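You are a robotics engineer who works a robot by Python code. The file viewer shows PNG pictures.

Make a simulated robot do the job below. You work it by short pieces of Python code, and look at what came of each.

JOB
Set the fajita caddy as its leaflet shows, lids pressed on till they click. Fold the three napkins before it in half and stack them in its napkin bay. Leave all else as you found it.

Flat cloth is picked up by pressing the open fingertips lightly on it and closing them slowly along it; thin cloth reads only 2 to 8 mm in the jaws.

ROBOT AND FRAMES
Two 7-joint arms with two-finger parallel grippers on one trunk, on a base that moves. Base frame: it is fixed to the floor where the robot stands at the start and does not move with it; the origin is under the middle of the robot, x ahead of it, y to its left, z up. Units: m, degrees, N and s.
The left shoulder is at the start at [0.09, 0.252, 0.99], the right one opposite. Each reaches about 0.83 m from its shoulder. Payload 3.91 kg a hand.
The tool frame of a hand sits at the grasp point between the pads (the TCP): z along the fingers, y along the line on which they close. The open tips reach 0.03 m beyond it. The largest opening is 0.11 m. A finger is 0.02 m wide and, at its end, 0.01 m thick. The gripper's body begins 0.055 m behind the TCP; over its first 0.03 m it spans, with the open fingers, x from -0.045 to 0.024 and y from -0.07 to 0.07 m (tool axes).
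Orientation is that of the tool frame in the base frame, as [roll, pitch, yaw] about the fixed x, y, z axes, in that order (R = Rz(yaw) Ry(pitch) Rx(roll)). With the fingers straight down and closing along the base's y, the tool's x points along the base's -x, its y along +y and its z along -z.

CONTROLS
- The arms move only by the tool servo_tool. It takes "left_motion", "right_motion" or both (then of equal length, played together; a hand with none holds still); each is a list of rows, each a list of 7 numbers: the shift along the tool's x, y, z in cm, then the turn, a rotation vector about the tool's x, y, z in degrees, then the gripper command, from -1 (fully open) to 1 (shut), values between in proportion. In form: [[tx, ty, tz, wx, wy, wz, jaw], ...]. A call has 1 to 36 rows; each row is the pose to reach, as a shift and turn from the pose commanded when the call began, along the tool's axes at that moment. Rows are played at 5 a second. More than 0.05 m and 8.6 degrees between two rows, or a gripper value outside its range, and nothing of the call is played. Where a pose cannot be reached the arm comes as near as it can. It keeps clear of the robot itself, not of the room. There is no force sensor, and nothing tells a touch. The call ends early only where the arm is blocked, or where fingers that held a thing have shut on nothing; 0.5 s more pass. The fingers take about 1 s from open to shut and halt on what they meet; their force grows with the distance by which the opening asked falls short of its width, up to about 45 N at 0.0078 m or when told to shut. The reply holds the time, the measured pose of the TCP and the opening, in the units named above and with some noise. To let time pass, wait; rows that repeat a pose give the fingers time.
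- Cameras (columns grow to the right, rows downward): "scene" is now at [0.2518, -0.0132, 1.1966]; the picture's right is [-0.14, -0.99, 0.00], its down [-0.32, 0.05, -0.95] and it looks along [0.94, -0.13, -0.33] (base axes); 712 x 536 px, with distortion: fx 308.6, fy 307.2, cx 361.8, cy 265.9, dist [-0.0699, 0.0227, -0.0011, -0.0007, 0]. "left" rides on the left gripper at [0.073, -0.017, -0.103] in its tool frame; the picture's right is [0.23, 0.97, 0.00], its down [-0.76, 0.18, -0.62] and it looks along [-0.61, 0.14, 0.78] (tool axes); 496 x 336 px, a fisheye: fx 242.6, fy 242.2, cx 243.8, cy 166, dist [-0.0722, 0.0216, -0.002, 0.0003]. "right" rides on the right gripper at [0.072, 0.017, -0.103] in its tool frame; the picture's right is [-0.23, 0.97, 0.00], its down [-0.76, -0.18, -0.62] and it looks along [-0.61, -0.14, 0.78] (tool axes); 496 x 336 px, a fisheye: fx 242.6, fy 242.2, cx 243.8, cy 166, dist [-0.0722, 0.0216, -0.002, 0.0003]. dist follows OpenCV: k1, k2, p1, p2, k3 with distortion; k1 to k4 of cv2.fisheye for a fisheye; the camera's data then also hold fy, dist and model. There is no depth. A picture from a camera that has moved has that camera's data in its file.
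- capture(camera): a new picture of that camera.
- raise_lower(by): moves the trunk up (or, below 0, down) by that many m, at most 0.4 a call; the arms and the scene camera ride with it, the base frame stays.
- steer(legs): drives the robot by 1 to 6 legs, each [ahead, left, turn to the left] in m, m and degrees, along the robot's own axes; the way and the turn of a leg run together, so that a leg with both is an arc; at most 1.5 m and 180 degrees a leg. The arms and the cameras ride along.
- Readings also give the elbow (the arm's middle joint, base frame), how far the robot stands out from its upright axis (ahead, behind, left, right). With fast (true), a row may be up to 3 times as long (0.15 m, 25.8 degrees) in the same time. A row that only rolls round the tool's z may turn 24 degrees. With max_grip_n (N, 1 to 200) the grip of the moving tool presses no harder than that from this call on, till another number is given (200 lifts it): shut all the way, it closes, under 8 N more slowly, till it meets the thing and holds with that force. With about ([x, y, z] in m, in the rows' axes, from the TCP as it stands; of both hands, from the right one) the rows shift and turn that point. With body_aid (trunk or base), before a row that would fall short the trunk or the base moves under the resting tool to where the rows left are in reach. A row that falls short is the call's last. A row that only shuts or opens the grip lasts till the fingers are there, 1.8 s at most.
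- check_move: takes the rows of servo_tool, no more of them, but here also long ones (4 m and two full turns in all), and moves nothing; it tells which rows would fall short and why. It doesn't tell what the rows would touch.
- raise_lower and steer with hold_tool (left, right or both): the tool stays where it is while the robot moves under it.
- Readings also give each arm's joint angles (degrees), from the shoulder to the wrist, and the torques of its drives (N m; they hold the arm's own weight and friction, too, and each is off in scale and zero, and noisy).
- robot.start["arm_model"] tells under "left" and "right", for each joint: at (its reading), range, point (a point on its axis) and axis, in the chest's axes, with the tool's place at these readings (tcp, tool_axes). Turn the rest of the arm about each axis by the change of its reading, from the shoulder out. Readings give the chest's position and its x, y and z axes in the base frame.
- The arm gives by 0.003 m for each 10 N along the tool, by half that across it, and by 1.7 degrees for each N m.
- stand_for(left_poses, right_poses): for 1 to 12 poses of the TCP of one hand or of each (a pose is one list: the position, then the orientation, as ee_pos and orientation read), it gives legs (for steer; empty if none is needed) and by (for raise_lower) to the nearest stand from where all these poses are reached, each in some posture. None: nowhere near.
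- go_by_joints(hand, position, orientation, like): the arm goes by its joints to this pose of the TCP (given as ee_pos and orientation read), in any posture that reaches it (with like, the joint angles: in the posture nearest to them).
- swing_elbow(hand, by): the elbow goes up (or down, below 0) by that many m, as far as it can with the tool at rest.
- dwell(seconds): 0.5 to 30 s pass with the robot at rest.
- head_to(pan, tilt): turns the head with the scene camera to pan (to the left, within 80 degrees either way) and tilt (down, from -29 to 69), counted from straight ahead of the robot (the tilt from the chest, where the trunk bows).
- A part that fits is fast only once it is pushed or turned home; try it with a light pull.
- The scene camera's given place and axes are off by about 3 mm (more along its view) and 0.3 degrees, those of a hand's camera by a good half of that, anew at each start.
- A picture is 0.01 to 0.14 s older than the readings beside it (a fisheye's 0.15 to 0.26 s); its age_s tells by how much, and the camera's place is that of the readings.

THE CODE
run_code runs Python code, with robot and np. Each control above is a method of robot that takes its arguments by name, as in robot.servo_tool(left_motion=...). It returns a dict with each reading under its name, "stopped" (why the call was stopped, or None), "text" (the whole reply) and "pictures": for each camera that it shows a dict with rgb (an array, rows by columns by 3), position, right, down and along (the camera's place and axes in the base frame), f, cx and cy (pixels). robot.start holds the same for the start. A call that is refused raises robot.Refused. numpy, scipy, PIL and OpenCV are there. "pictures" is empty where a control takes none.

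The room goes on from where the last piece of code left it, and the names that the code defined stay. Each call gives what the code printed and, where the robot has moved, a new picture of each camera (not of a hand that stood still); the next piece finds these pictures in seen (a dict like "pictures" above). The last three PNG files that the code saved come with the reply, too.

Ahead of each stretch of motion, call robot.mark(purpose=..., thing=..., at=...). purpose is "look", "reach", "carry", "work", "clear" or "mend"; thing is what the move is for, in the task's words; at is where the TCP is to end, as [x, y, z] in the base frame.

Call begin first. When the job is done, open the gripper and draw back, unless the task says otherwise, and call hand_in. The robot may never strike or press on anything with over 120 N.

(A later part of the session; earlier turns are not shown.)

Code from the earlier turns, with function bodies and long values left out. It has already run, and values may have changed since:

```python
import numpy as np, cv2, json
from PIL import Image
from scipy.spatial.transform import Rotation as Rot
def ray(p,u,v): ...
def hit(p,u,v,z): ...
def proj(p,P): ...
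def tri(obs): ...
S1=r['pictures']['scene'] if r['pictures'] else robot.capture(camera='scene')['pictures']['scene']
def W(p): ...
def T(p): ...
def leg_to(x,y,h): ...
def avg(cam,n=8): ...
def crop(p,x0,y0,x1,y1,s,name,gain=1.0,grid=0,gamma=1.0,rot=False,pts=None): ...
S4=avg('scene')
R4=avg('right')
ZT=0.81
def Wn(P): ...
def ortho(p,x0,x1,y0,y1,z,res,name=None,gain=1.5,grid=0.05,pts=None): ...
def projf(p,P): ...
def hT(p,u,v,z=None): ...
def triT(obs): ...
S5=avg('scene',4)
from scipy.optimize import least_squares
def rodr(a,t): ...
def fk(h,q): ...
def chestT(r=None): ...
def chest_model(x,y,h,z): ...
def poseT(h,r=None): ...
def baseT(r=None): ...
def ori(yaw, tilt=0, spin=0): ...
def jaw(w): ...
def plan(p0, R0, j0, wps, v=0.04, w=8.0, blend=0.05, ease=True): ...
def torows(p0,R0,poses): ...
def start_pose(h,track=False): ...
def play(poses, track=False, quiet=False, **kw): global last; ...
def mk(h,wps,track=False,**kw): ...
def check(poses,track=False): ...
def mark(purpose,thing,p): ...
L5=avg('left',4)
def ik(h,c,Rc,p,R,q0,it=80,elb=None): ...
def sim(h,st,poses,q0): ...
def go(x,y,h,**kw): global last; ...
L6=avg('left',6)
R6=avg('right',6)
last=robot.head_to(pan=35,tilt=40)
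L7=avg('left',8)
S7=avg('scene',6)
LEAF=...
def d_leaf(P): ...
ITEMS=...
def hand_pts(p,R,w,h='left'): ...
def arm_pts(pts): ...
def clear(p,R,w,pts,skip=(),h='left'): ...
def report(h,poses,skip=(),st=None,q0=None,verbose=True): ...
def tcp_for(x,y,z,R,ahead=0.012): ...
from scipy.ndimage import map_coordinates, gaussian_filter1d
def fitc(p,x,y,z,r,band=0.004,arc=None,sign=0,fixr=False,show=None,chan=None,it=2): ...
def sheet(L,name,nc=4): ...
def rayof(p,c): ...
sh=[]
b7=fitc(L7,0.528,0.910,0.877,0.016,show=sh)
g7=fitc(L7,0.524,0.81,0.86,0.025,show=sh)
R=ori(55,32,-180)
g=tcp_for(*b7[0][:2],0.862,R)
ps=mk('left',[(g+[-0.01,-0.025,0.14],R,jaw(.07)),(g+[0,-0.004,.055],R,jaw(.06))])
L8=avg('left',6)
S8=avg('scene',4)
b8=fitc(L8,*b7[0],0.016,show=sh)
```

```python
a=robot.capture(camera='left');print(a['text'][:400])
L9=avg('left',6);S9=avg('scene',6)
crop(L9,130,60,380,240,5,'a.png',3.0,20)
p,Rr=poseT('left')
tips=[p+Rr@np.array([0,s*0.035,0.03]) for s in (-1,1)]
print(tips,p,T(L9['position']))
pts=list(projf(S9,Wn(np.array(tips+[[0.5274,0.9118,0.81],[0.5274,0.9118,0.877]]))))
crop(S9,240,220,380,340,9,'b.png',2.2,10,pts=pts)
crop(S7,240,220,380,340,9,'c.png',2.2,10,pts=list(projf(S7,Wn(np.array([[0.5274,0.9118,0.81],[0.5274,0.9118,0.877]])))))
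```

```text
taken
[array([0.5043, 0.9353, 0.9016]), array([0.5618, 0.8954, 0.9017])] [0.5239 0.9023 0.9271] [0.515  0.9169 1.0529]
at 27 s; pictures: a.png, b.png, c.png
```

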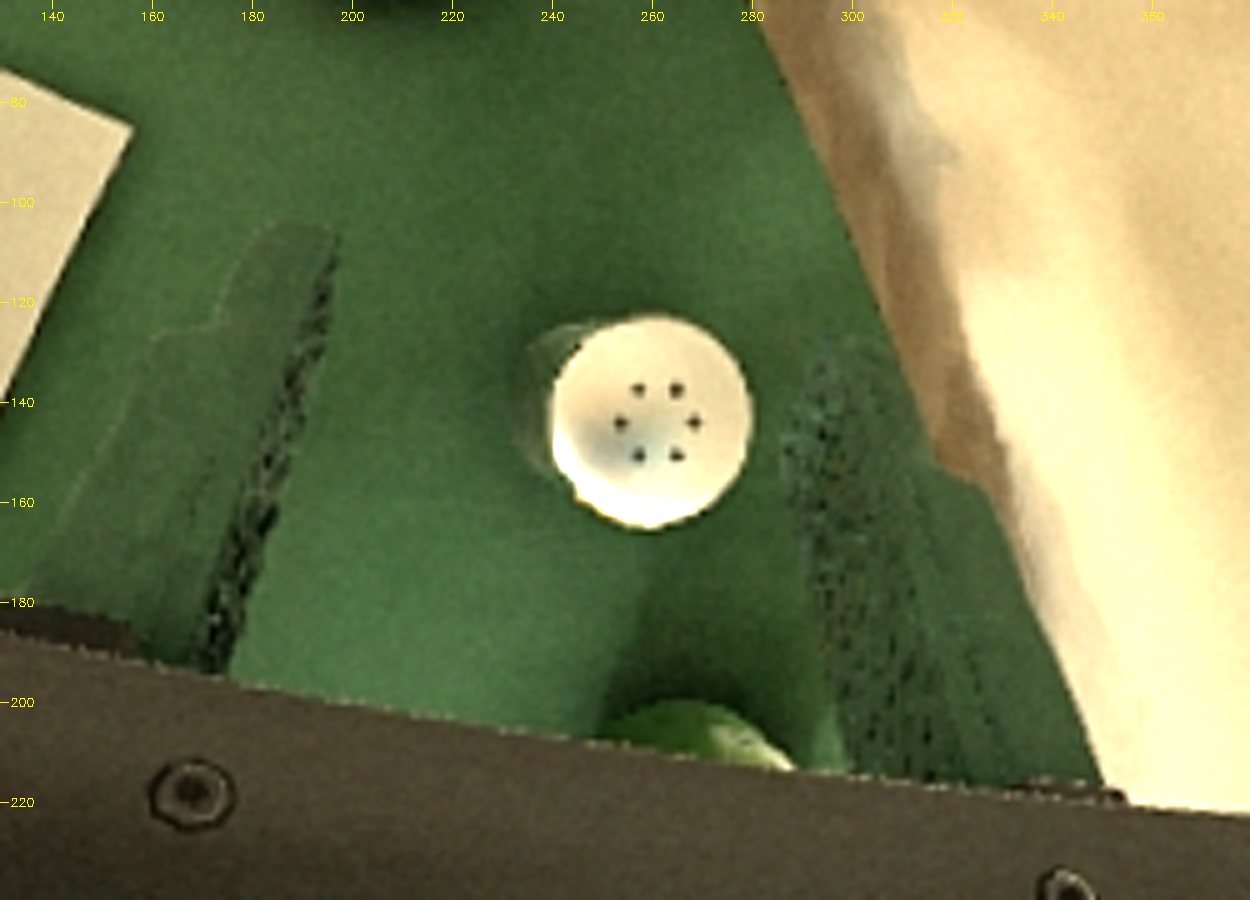

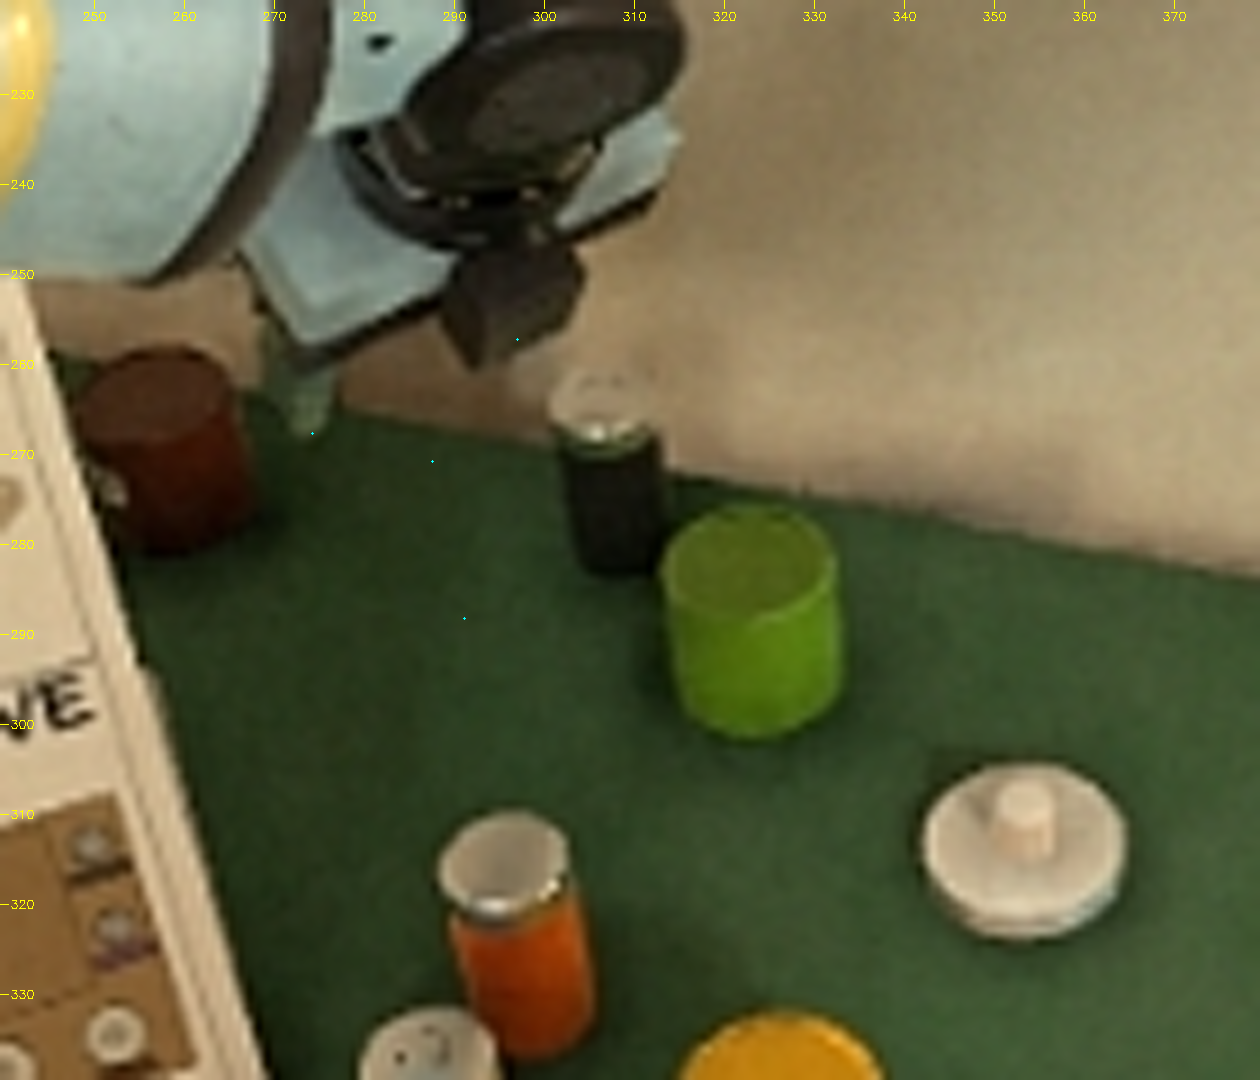

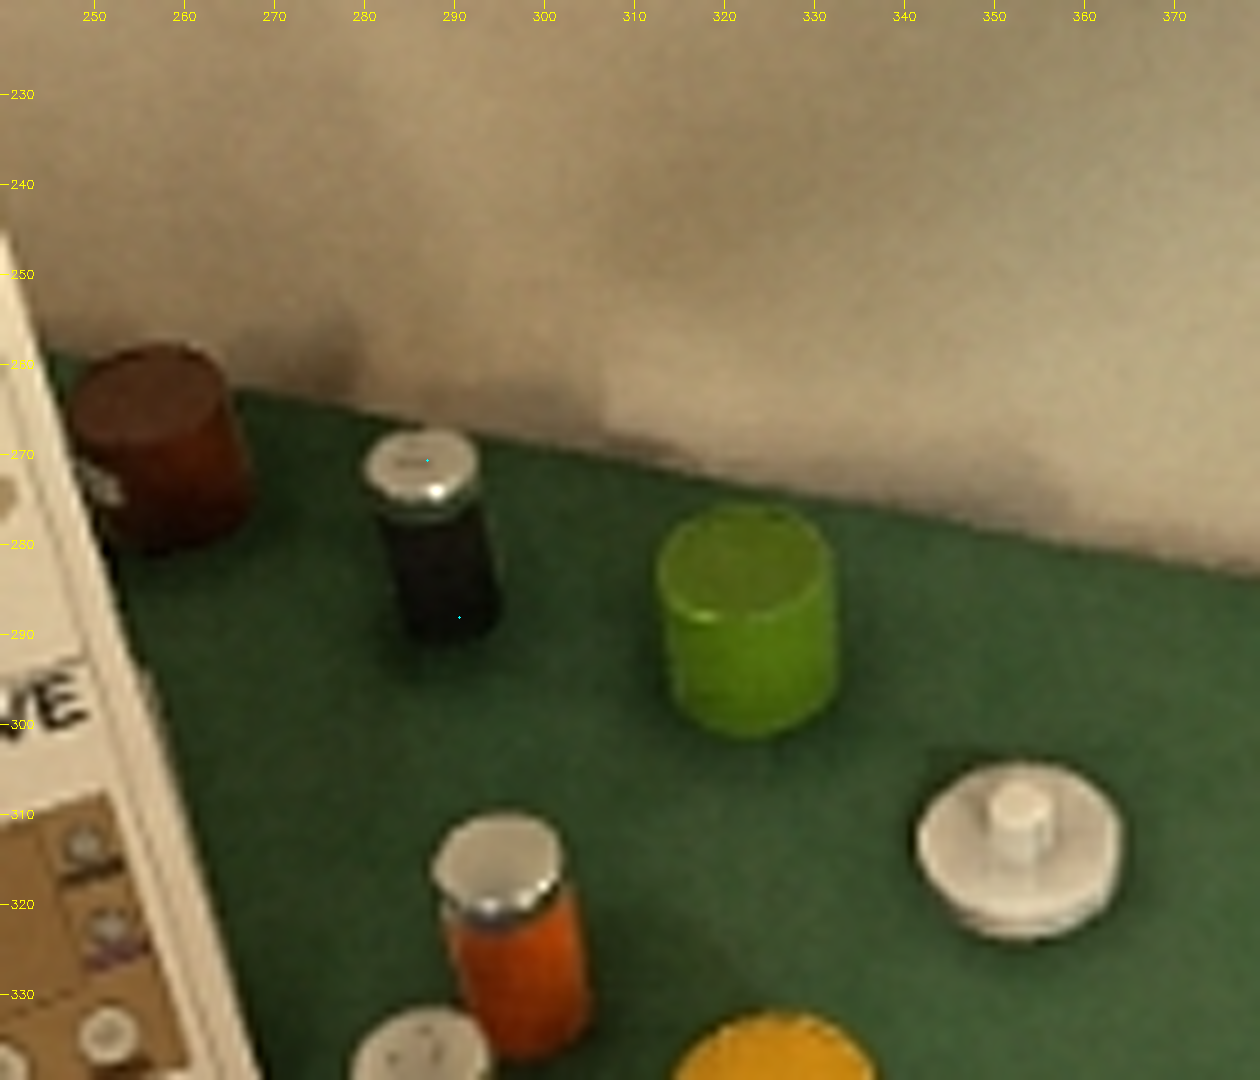

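```python
print(triT([(L9,259.5,143.5),(S9,306,264)]),hT(L9,259.5,143.5,0.877),hT(S9,306,264,0.877),hT(S9,308.5,281,0.81))
print('brown',triT([(L9,208.5,17),(S9,257,263),(L7,169,115)]),'foot',triT([(L9,156,85.5),(L7,158.7,157)]))
p,Rr=poseT('left');P1,r1=hand_pts(p,Rr,0.0593)
crop(S9,230,180,350,300,9,'a.png',2.2,10,pts=list(projf(S9,Wn(P1))))
P1,r1=hand_pts(np.array([0.5193,0.9005,1.16]),ori(25,42,-176),0.11)
crop(S7,200,70,320,200,9,'b.png',2.2,10,pts=list(projf(S7,Wn(P1))))
crop(L8,130,60,380,240,5,'c.png',3.0,20)
print(last['text'])
```

```text
(array([0.5533, 0.8849, 0.8781]), array([0.0168, 0.0168])) [0.5431 0.8983 0.877 ] [0.5676 0.8741 0.877 ] [0.5691 0.8752 0.81  ]
brown (array([0.549 , 1.0182, 0.8636]), array([0.0025, 0.0034, 0.001 ])) foot (array([0.4777, 0.9954, 0.7947]), array([0.0004, 0.0004]))
time_s: 27.0
left_ee_pos: [1.6002, -1.0628, 0.9271]
left_orientation: [179.9, -32.1, -5.7]
left_gripper_width: 0.0593
left_joint angles: [92.0, 60.6, -100.3, 76.5, 55.6, -73.4, -77.4]
left_joint torques: [14.68, 2.34, 6.82, 0.45, -0.42, -0.33, -0.15]
left_elbow: [1.5061, -0.7639, 1.196]
right_ee_pos: [0.6848, -1.1504, 1.2708]
right_orientation: [179.9, 0.2, 99.8]
right_gripper_width: 0.11
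right_joint angles: [-15.2, 139.2, 34.6, 89.5, 132.1, -86.6, 24.6]
right_joint torques: [12.1, 7.37, 6.61, -4.39, -0.02, -0.08, 0.02]
right_elbow: [0.5289, -0.883, 1.458]
left joints allow a turn about the tool's z of: [100.0, -260.0]
trunk travel left (down, up): [-0.49, 0.024]
robot x, y, heading: [0.9529, -0.6437, -80.7]
stands out: [0.57, 0.28, 0.6, 0.54]
chest position: [0.953, -0.647, 1.2422]
chest axes: [[0.1562, -0.9621, -0.2236], [0.9871, 0.1603, 0.0], [0.0358, -0.2207, 0.9747]]
head pan, tilt: [35.0, 40.0]
at 27 s; pictures: a.png, b.png, c.png
```

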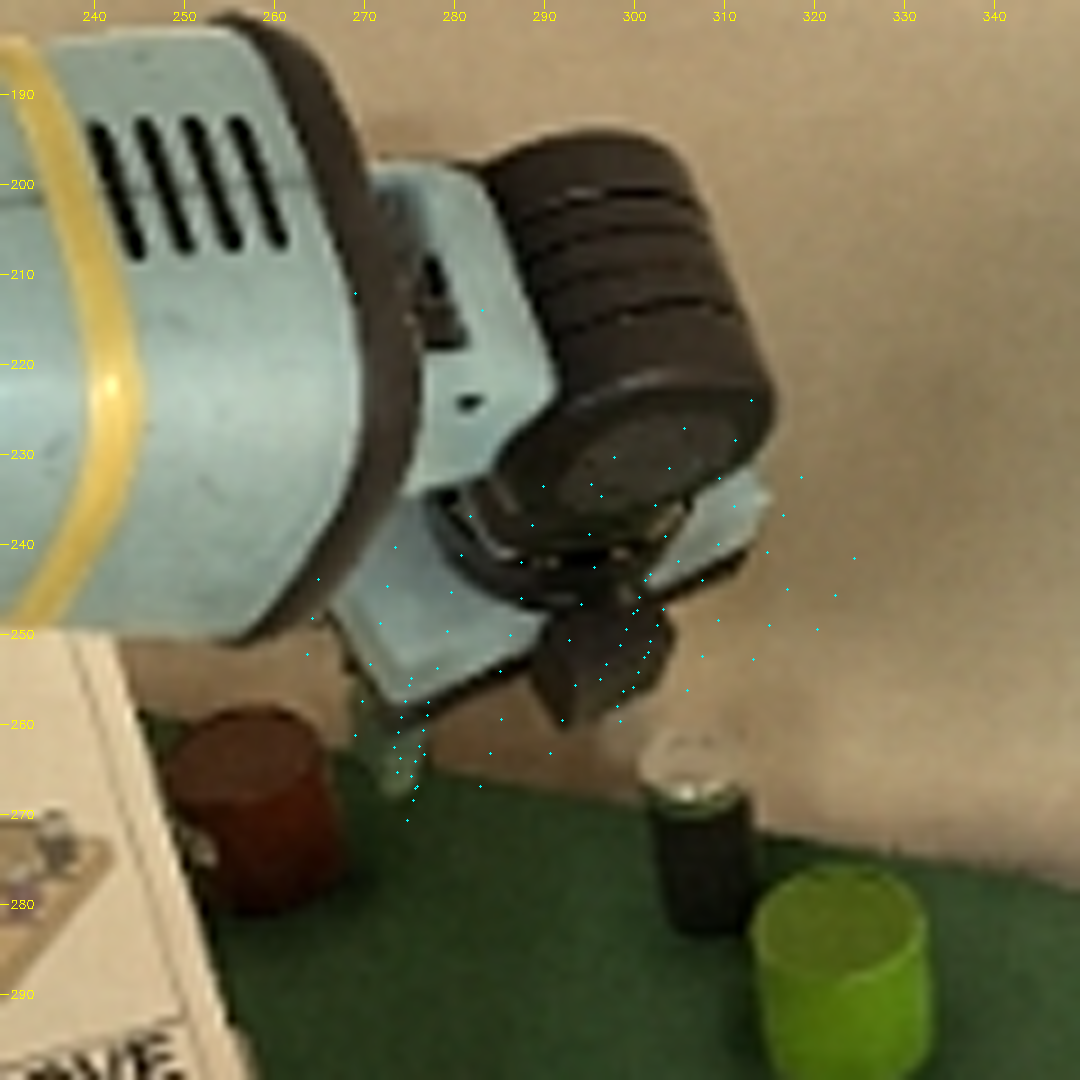

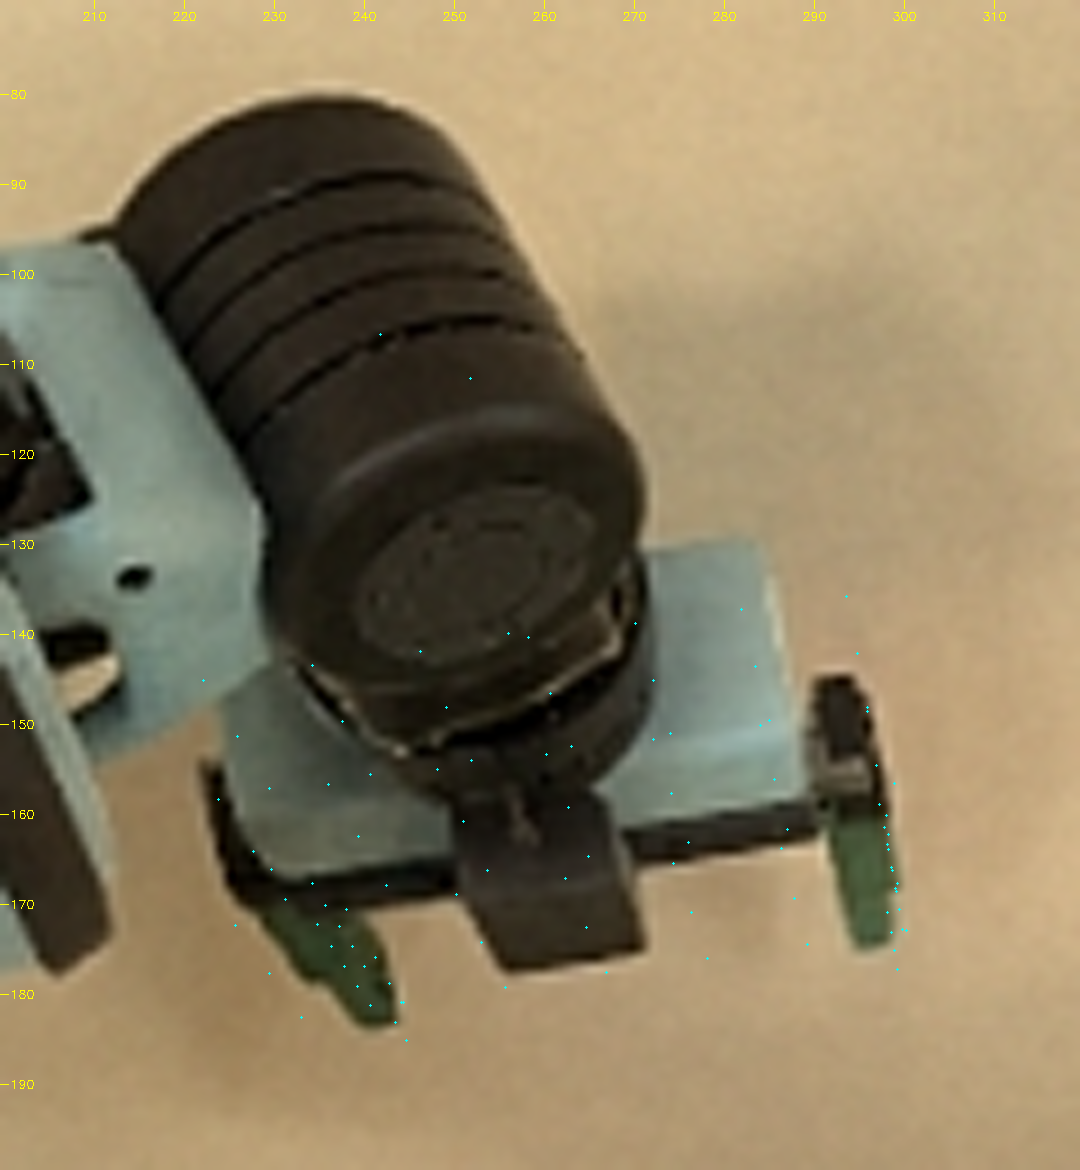

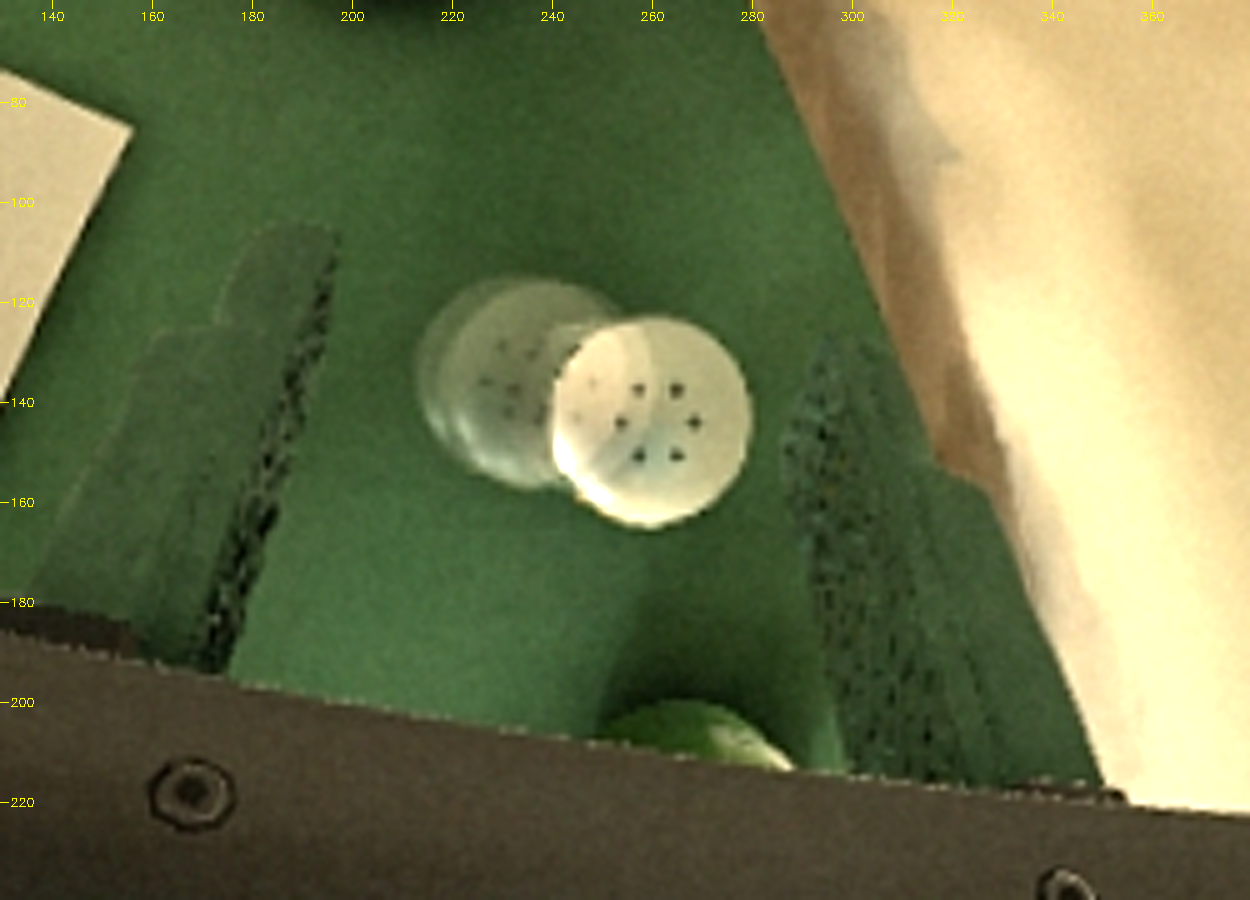

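```python
last=robot.dwell(seconds=0.5)
L9=avg('left',6);S9=avg('scene',6)
sh=[]
crop(L9,0,0,496,336,2,'a.png',2.0,50)
def wire(pic,p,Rr,box,s,name,gain=2.0):
    x0,y0,x1,y1=box
    crop(pic,x0,y0,x1,y1,s,name,gain,10);v=np.array(Image.open(name))
    def seg(a,b,col):
        uv=projf(pic,Wn(np.array([p+Rr@np.array(a),p+Rr@np.array(b)])));uv=((uv-[x0,y0]+.5)*s).astype(int);cv2.line(v,tuple(map(int,uv[0])),tuple(map(int,uv[1])),col,1)
    for x,col in ((0.024,(0,255,0)),(-0.024,(0,255,255)),(-0.045,(255,0,0))):
        seg((x,-.07,-.055),(x,.07,-.055),col)
    seg((0,0,.03),(0,0,-.19),(255,255,0));seg((0,0,-.11),(0.08,0,-.11),(0,255,0));seg((0,0,-.11),(-0.08,0,-.11),(255,0,0))
    Image.fromarray(v).save(name)
wire(S7,np.array([0.5193,0.9005,1.16]),ori(25,42,-176),(200,70,320,200),7,'b.png')
wire(S4,np.array([0.0614,0.6028,1.2431]),ori(0,0.6,0),(250,120,420,300),5,'c.png')
print(hT(S9,306,264,0.877))
```

```text
[0.5677 0.874  0.877 ]
at 28 s; pictures: scene, a.png, b.png, c.png
```

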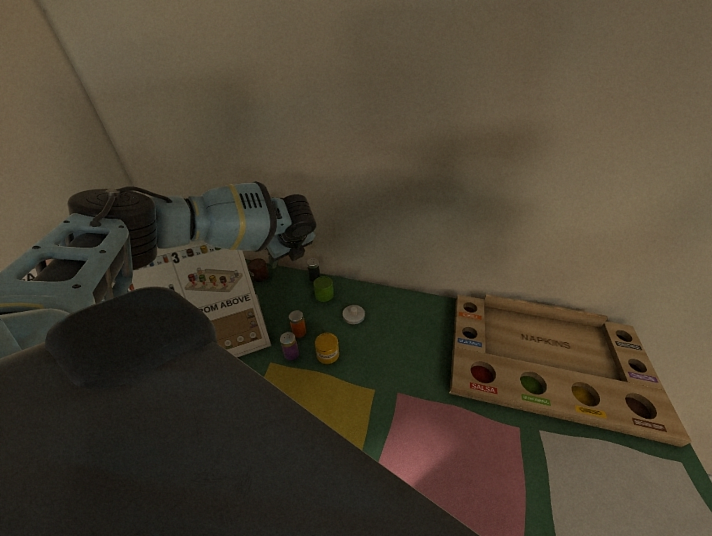

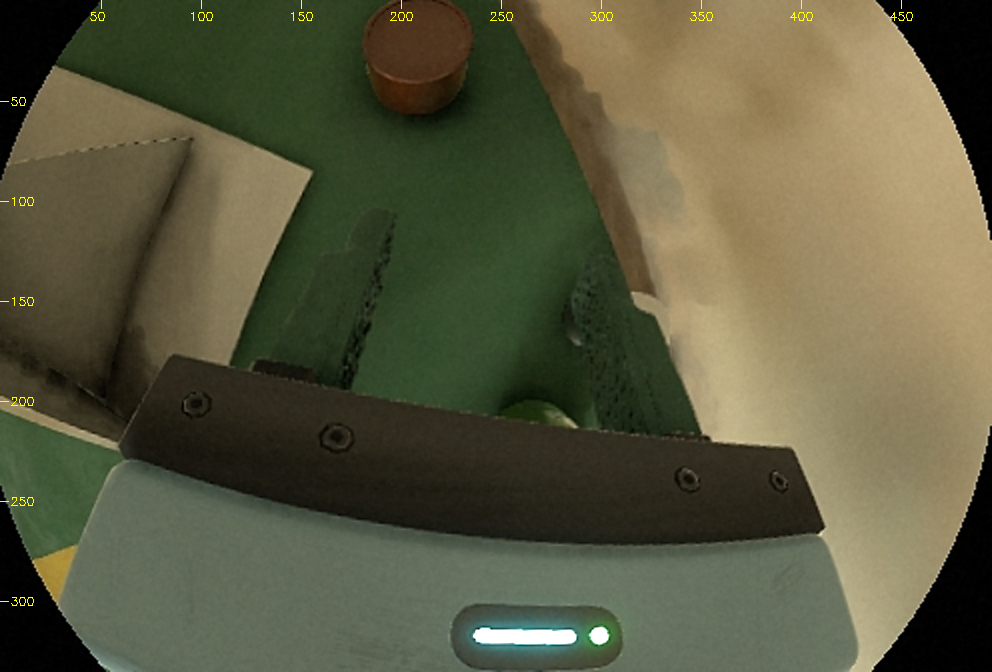

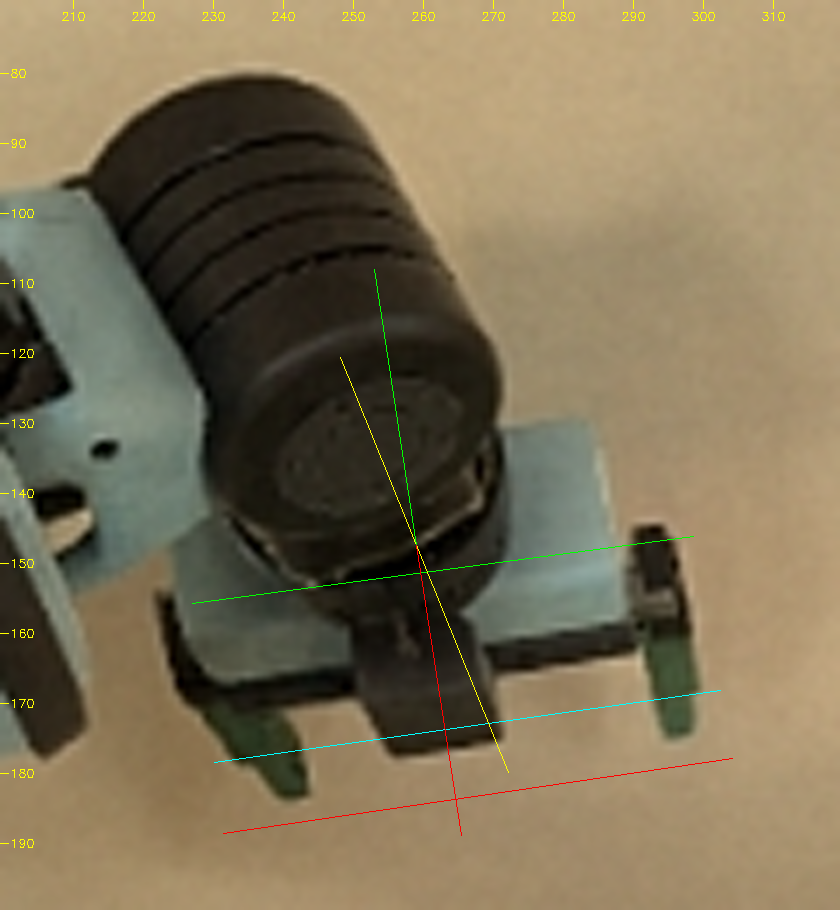

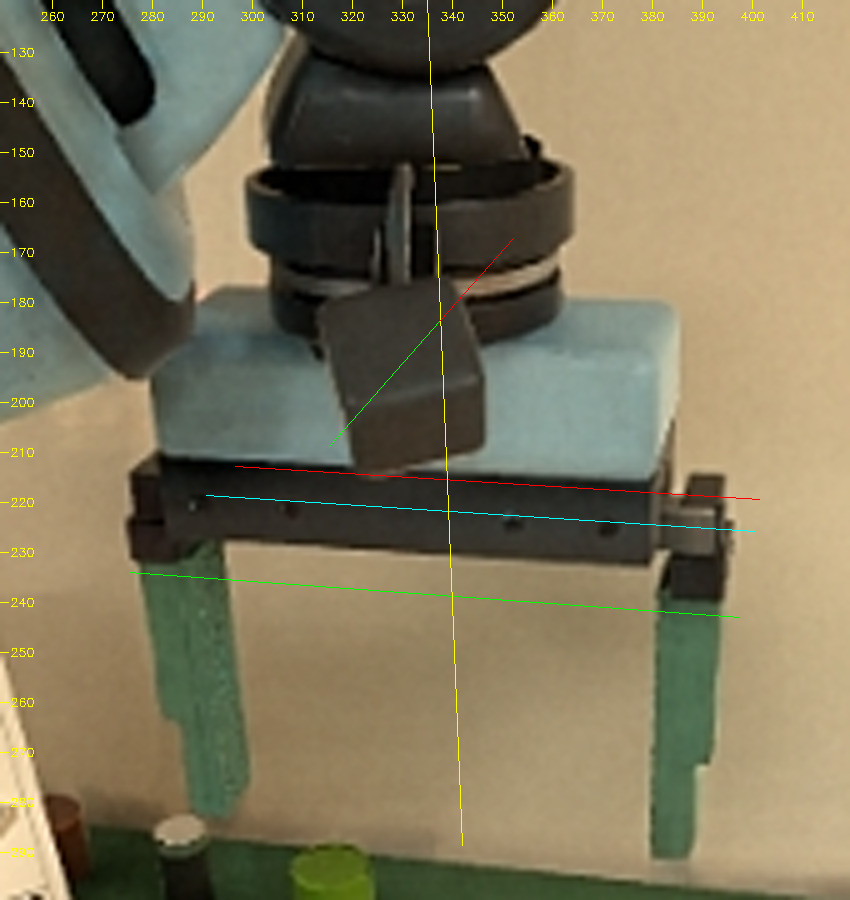

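```python
crop(S9,270,235,350,315,10,'c.png',2.2,10)
def hand_pts(p,R,w,h='left'):
    S=[]
    for x in (-0.015,0.015):
        for y in np.linspace(-0.058,0.058,7):
            for z in (-0.064,-0.085,-0.102): S.append((x,y,z,0.009))
    for sg in (-1,1):
        S.append((0,sg*(w/2+0.004),-0.06,0.013))
        for z in np.linspace(-0.04,0.025,7):
            for x in (-0.005,0.005): S.append((x,sg*(w/2+(0.005 if z>0.005 else 0.007)),z,0.0055 if z>0.005 else 0.007))
    S+= [(-0.036,0,-0.092,0.02),(0,0,-0.135,0.042),(0.082,-0.019 if h=='left' else 0.019,-0.115,0.028),(0.055,0,-0.135,0.02)]
    S=np.array(S);return p+S[:,:3]@R.T,S[:,3]
e=hT(S9,313,261.3,0.877)+[0.001,0.0,0];print(e,hT(L9,312,163,0.877))
ITEMS['black'][:2]=e[:2]
R=ori(45,32,-180);g=tcp_for(*e[:2],0.862,R)
ps=mk('left',[(g+[-0.002,-0.002,.055],R,jaw(.06))])
report('left',ps+[(g,R,jaw(.06))],skip=('black',))
mark('reach','black shaker',g)
play({'left':ps})
L10=avg('left',6);sh=[]
b8=fitc(L10,*e,0.016,show=sh,band=0.008);print(b8)
sheet(sh,'b.png',5)
crop(L10,0,0,496,336,2,'a.png',2.0,50)
```

```text
[0.5852 0.8596 0.877 ] [0.5762 0.8675 0.877 ]
{'leafH': (0.08, 0), 'leafA': (0.061, 0), 'wall': (0.022, 2), 'item': (0.042, 2, 'green')} ikerr 0.0001 q [  86.   46. -100.   55.   58.  -61.  -89.] elb [0.25  0.893 1.161]
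left n 2 at [0.579  0.8524 0.9277] err [ 0.3 -0.7  0.5] rot 0.2 w 0.0593 q [93.3, 50.3, -101.2, 63.2, 58.8, -67.2, -89.5] elb [0.2488 0.913  1.1908] chest z 1.2409
(array([0.5882, 0.8575, 0.877 ]), 0.015370283788032211, 0.22)
at 29 s; pictures: scene, left, c.png, b.png, a.png
```

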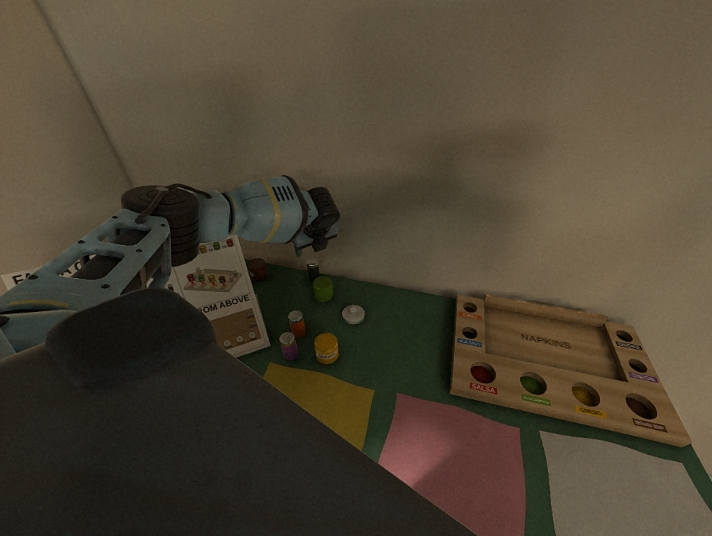

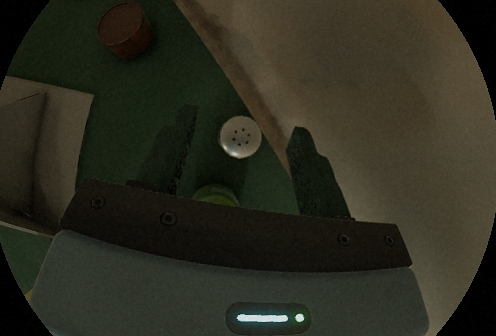

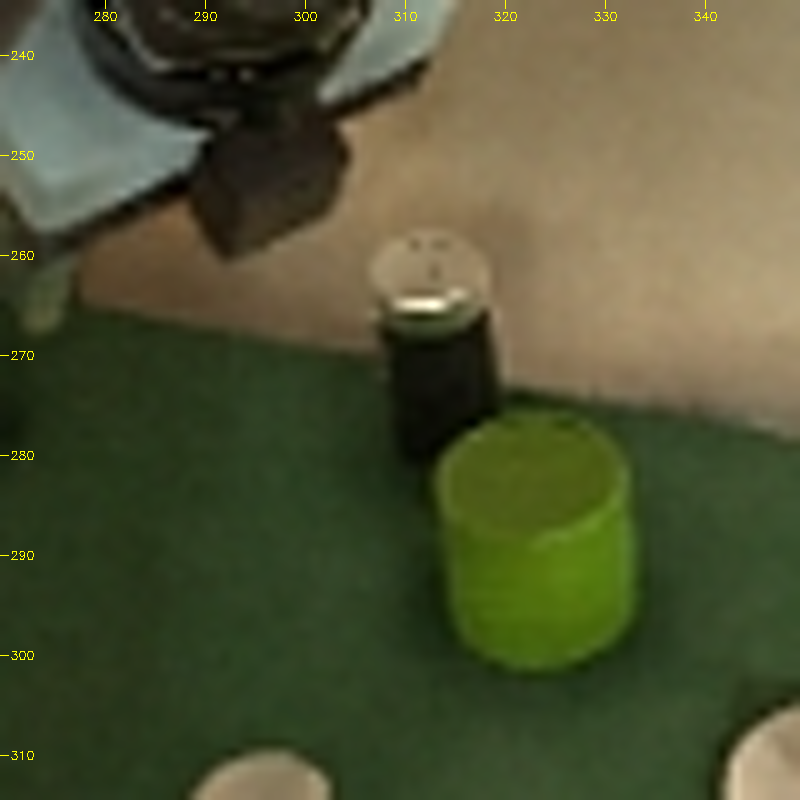

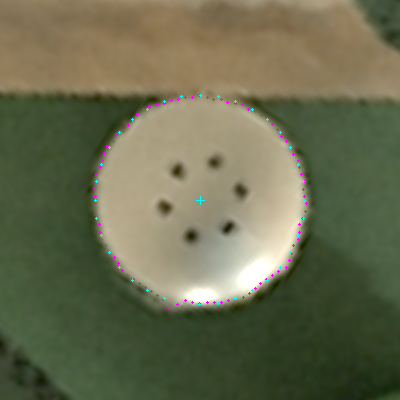

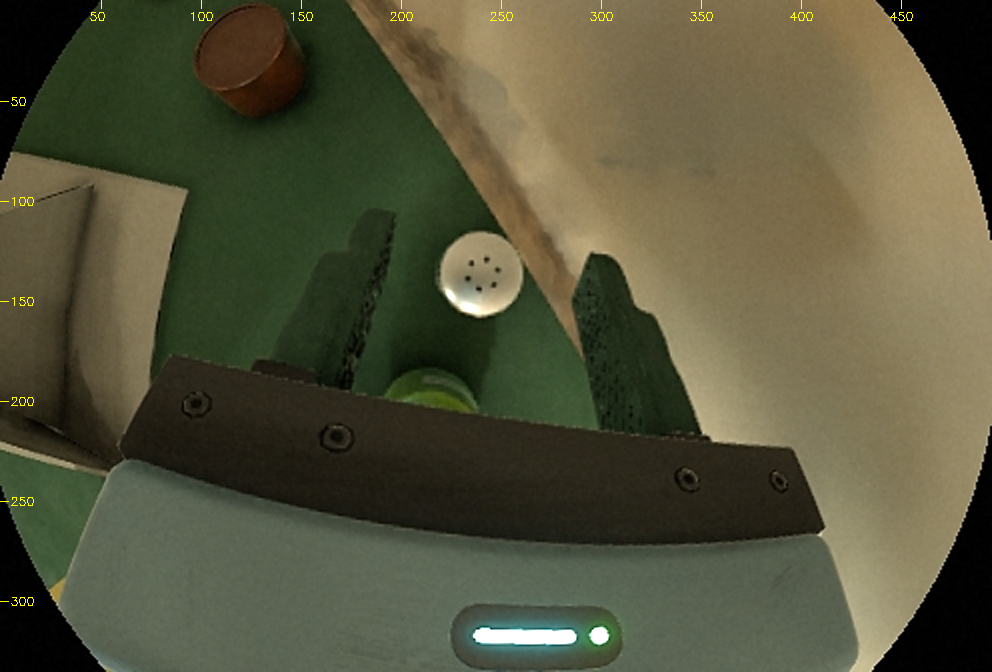

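```python
p,Rr=poseT('left');w=last['left_gripper_width']
print(projf(L10,Wn(np.array([p+Rr@np.array([x,s*w/2,0.03]) for s in (-1,1) for x in (0.01,-0.01)]))))
print('cam in tool',Rr.T@(T(L10['position'])-p))
g=tcp_for(*b8[0][:2],0.861,R)
ps=mk('left',[(g,R,jaw(.056))],v=0.03)
play({'left':ps})
La=avg('left',4);sh=[]
b=fitc(La,*b8[0],0.0155,show=sh);print(b)
print(triT([rayof(L10,b8[0]),rayof(La,b[0])]))
for z in (.868,.872,.876,.88):
    print(z,fitc(La,*hT(*rayof(La,b[0]),z),b[1])[:2],fitc(L10,*hT(*rayof(L10,b8[0]),z),b8[1])[:2])
crop(La,0,0,496,336,2,'a.png',2.0,50)
```

```text
[[197.8171 103.8749]
 [193.6791 131.4844]
 [291.4852 123.4669]
 [281.7947 148.7038]]
cam in tool [ 0.0728 -0.0158 -0.1028]
left n 2 at [0.5843 0.8531 0.8704] err [ 0.6  0.1 -0.8] rot 0.1 w 0.0563 q [86.7, 45.2, -100.6, 53.6, 58.3, -60.5, -89.9] elb [0.2525 0.8889 1.1589] chest z 1.2409
(array([0.5869, 0.8587, 0.877 ]), 0.01482893813706031, 0.12)
(array([0.589 , 0.8566, 0.8579]), array([0.0008, 0.0008]))
0.868 (array([0.5875, 0.8579, 0.868 ]), 0.015945595151925805) (array([0.5889, 0.8569, 0.868 ]), 0.01615282520652888)
0.872 (array([0.5873, 0.8582, 0.872 ]), 0.015454818540184457) (array([0.5886, 0.8572, 0.872 ]), 0.015801340218492582)
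0.876 (array([0.587 , 0.8586, 0.876 ]), 0.014954854693043255) (array([0.5882, 0.8574, 0.876 ]), 0.015452880212159265)
0.88 (array([0.5867, 0.859 , 0.88  ]), 0.014454328666156552) (array([0.5879, 0.8577, 0.88  ]), 0.01510522528663827)
at 30 s; pictures: scene, left, a.png
```

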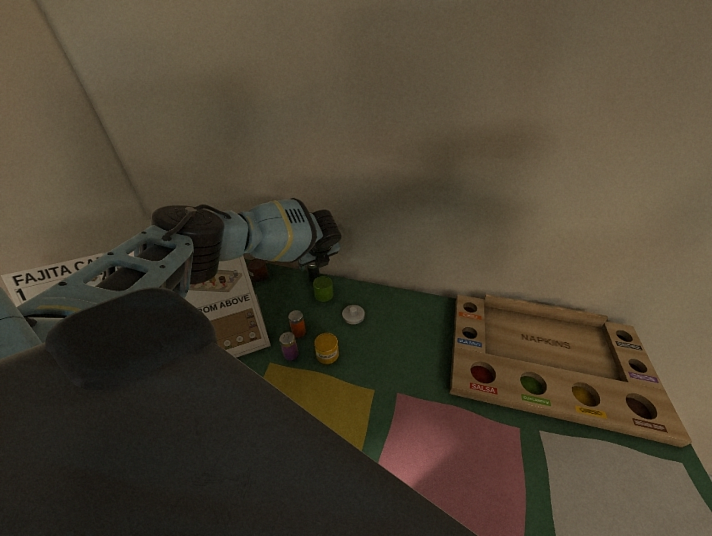

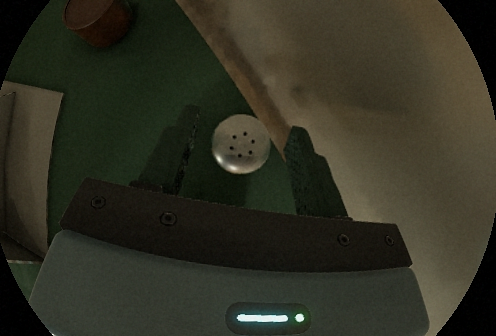

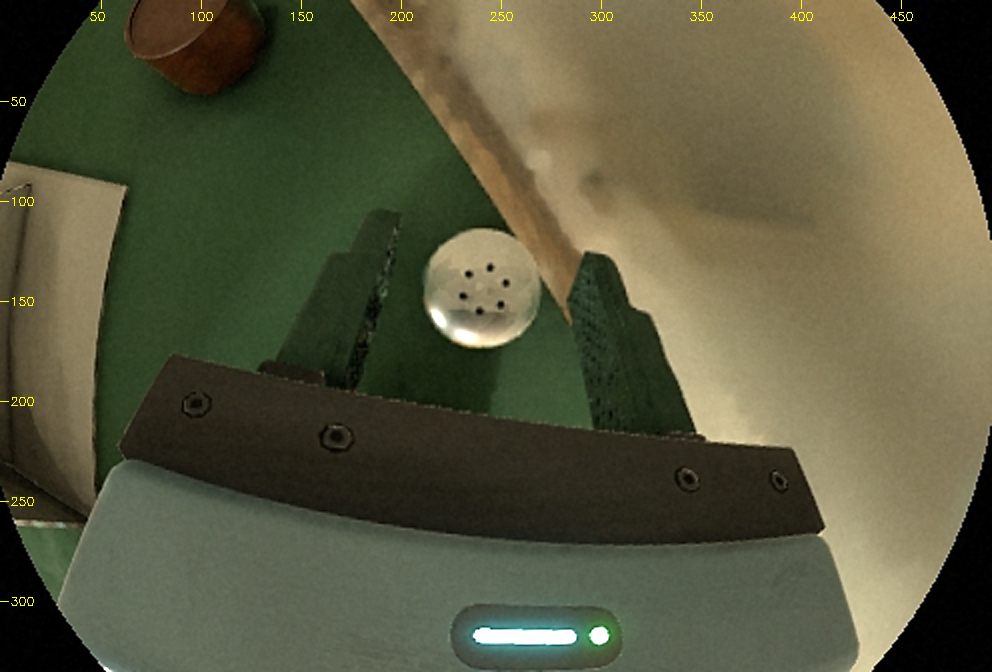

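```python
def grip(h,j,n=2,**kw):
    p,R=start_pose(h,True); return play({h:[(p,R,j)]*n},track=True,**kw)
grip('left',1.0,1,max_grip_n=25)
Lb=avg('left',4);sh=[]
for z in (.864,.868,.872): print(fitc(Lb,0.5875,0.8579,z,0.016,show=sh))
print(last['left_gripper_width'])
sheet(sh,'a.png')
```

```text
left n 1 at [0.5842 0.8534 0.8708] err [ 0.5  0.4 -0.4] rot 0.1 w 0.0332 q [86.7, 45.3, -100.5, 53.6, 58.2, -60.5, -89.9] elb [0.2525 0.8889 1.1589] chest z 1.2409
(array([0.5888, 0.8558, 0.864 ]), 0.016544174452555387, 0.18)
(array([0.5884, 0.8562, 0.868 ]), 0.016042476060116936, 0.19)
(array([0.5881, 0.8567, 0.872 ]), 0.0155442375947096, 0.22)
0.0332
at 31 s; pictures: scene, left, a.png
```

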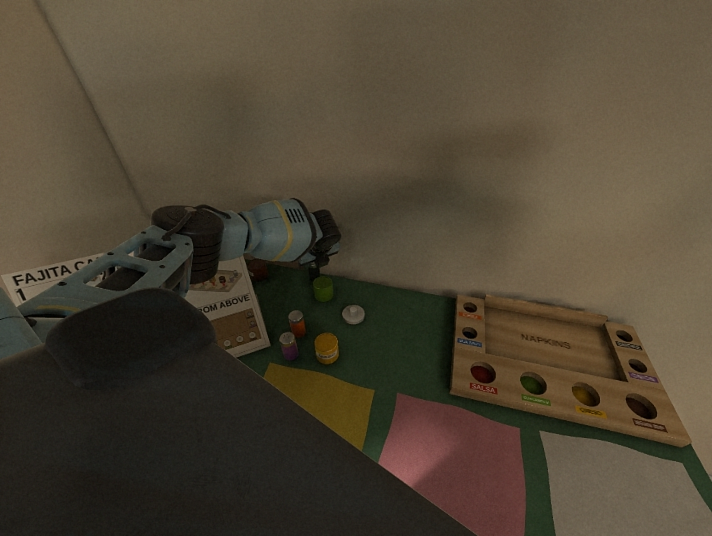

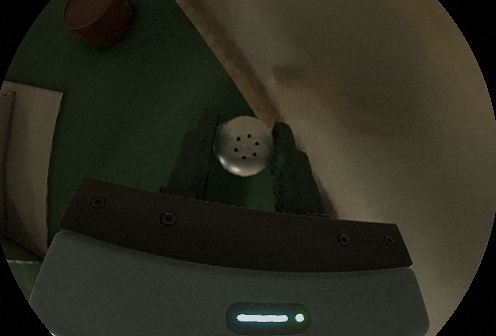

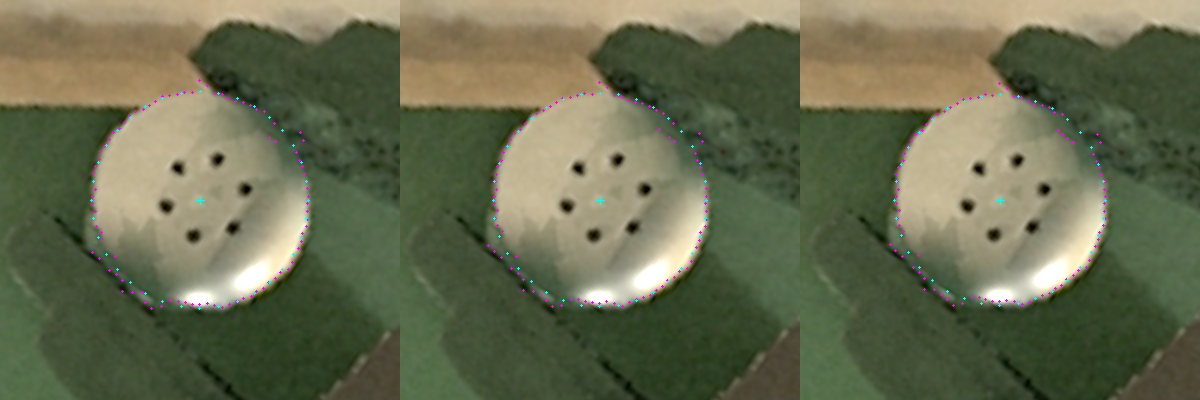

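```python
print('chair leg',hT(L5,372,178,0),hT(L5,404,188,0),'bin',hT(R6,122,165,0))
def hold(h,top,zbase):
    p,Rr=poseT(h); return dict(top=Rr.T@(np.array(top)-p),up=Rr.T@np.array([0,0,1.]),H=top[2]-zbase,R0=Rr)
def Rz(a): return Rot.from_euler('z',a,degrees=True).as_matrix()
def place_pose(Hd,x,y,zbase,R):
    return np.array([x,y,zbase+Hd['H']])-R@Hd['top']
def rel(p,R,st_to,st_from=None):
    # pose now that becomes (p,R) once the base has gone to st_to
    b=baseT() if st_from is None else st_from;D=Rz(b[2]-st_to[2])
    return np.array([b[0],b[1],0])+D@(np.array(p)-[st_to[0],st_to[1],0]),D@R
HD=hold('left',[0.5884,0.8562,0.868],ZT)
WELL=dict(chili=[0.557,0.4195],salt=[0.475,0.4195],smoke=[0.554,0.050],onion=[0.471,0.049],salsa=[0.371,0.39],guac=[0.370,0.2863],queso=[0.3696,0.1827],bean=[0.3685,0.0795]);ZD=0.8375
st=(-0.14,0.12,-20);Rp=ori(-15,32,-180)
hv=place_pose(HD,WELL['smoke'][0]-0.05,WELL['smoke'][1]+0.012,0.92,Rp)
pc,Rc_=rel(hv,Rp,st);print(hv,pc)
p,Rr=poseT('left')
ps=mk('left',[(p+[-0.005,0,0.11],R,1),(pc,Rc_,1)])
report('left',ps,skip=('black',));print(check({'left':ps}))
fin=place_pose(HD,*WELL['smoke'],0.815,Rp)
_,q,_=report('left',ps,verbose=False);report('left',[(hv,Rp,1),(fin,Rp,1)],st=(*st,1.241),q0=q)
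```

```text
chair leg [-0.6818 -0.635   0.    ] [-0.682  -1.1034  0.    ] bin [ 0.489  -1.3109  0.    ]
[0.4994 0.0643 0.9808] [0.4833 0.487  0.9808]
{'leafH': (0.114, 1), 'leafA': (0.072, 0), 'wall': (0.027, 0), 'item': (0.048, 0, 'green')} ikerr 0.0001 q [  99.   30. -100.   85.   56.  -65. -109.] elb [0.283 0.796 1.208]
every row is in reach
{'leafH': (0.773, 1), 'leafA': (0.545, 0), 'wall': (0.054, 1), 'item': (0.42, 0, 'yellow')} ikerr 0.0 q [  89.   19. -101.   59.   56.  -50. -117.] elb [0.291 0.317 1.148]
at 31 s; pictures: scene
```

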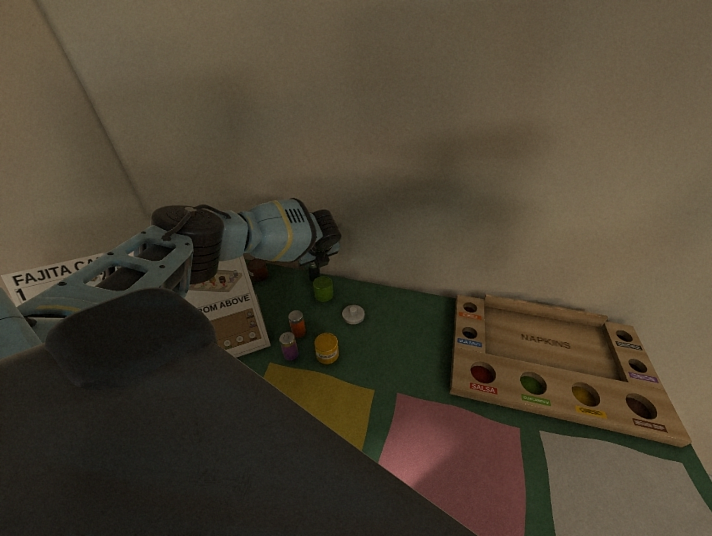

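```python
mark('carry','black shaker',fin)
play({'left':ps})
go(*st)
Lc=avg('left',6);Sc=avg('scene',4);sh=[]
p,Rr=poseT('left');top=p+Rr@HD['top'];print(p,top)
print('in hand',fitc(Lc,*top,0.016,show=sh))
wl=fitc(Lc,*WELL['smoke'],ZD,0.0185,show=sh,band=0.007);print(wl)
sheet(sh,'b.png')
crop(Lc,0,0,496,336,3,'a.png',1.8,50)
```

```text
left n 14 at [0.4827 0.4871 0.9797] err [-0.6  0.1 -1.1] rot 0.2 w 0.0331 q [98.7, 29.4, -100.1, 84.8, 56.1, -64.4, -108.6] elb [0.2822 0.796  1.2089] chest z 1.2413
base [ -0.1472   0.2609 -19.8   ] stopped in leg 1: the robot was blocked (the scanner: something stands in the base's way); the commanded pose is now the measured one t 41.5 [0.65, 0.28, 0.46, 0.54]
[0.4932 0.206  0.98  ] [0.4978 0.2038 0.9772]
in hand (array([0.4996, 0.2048, 0.9772]), 0.01560871141356582, 0.5)
(array([0.5516, 0.0504, 0.8375]), 0.016767170540434754, 0.16)
at 42 s; pictures: scene, right, left, b.png, a.png
```

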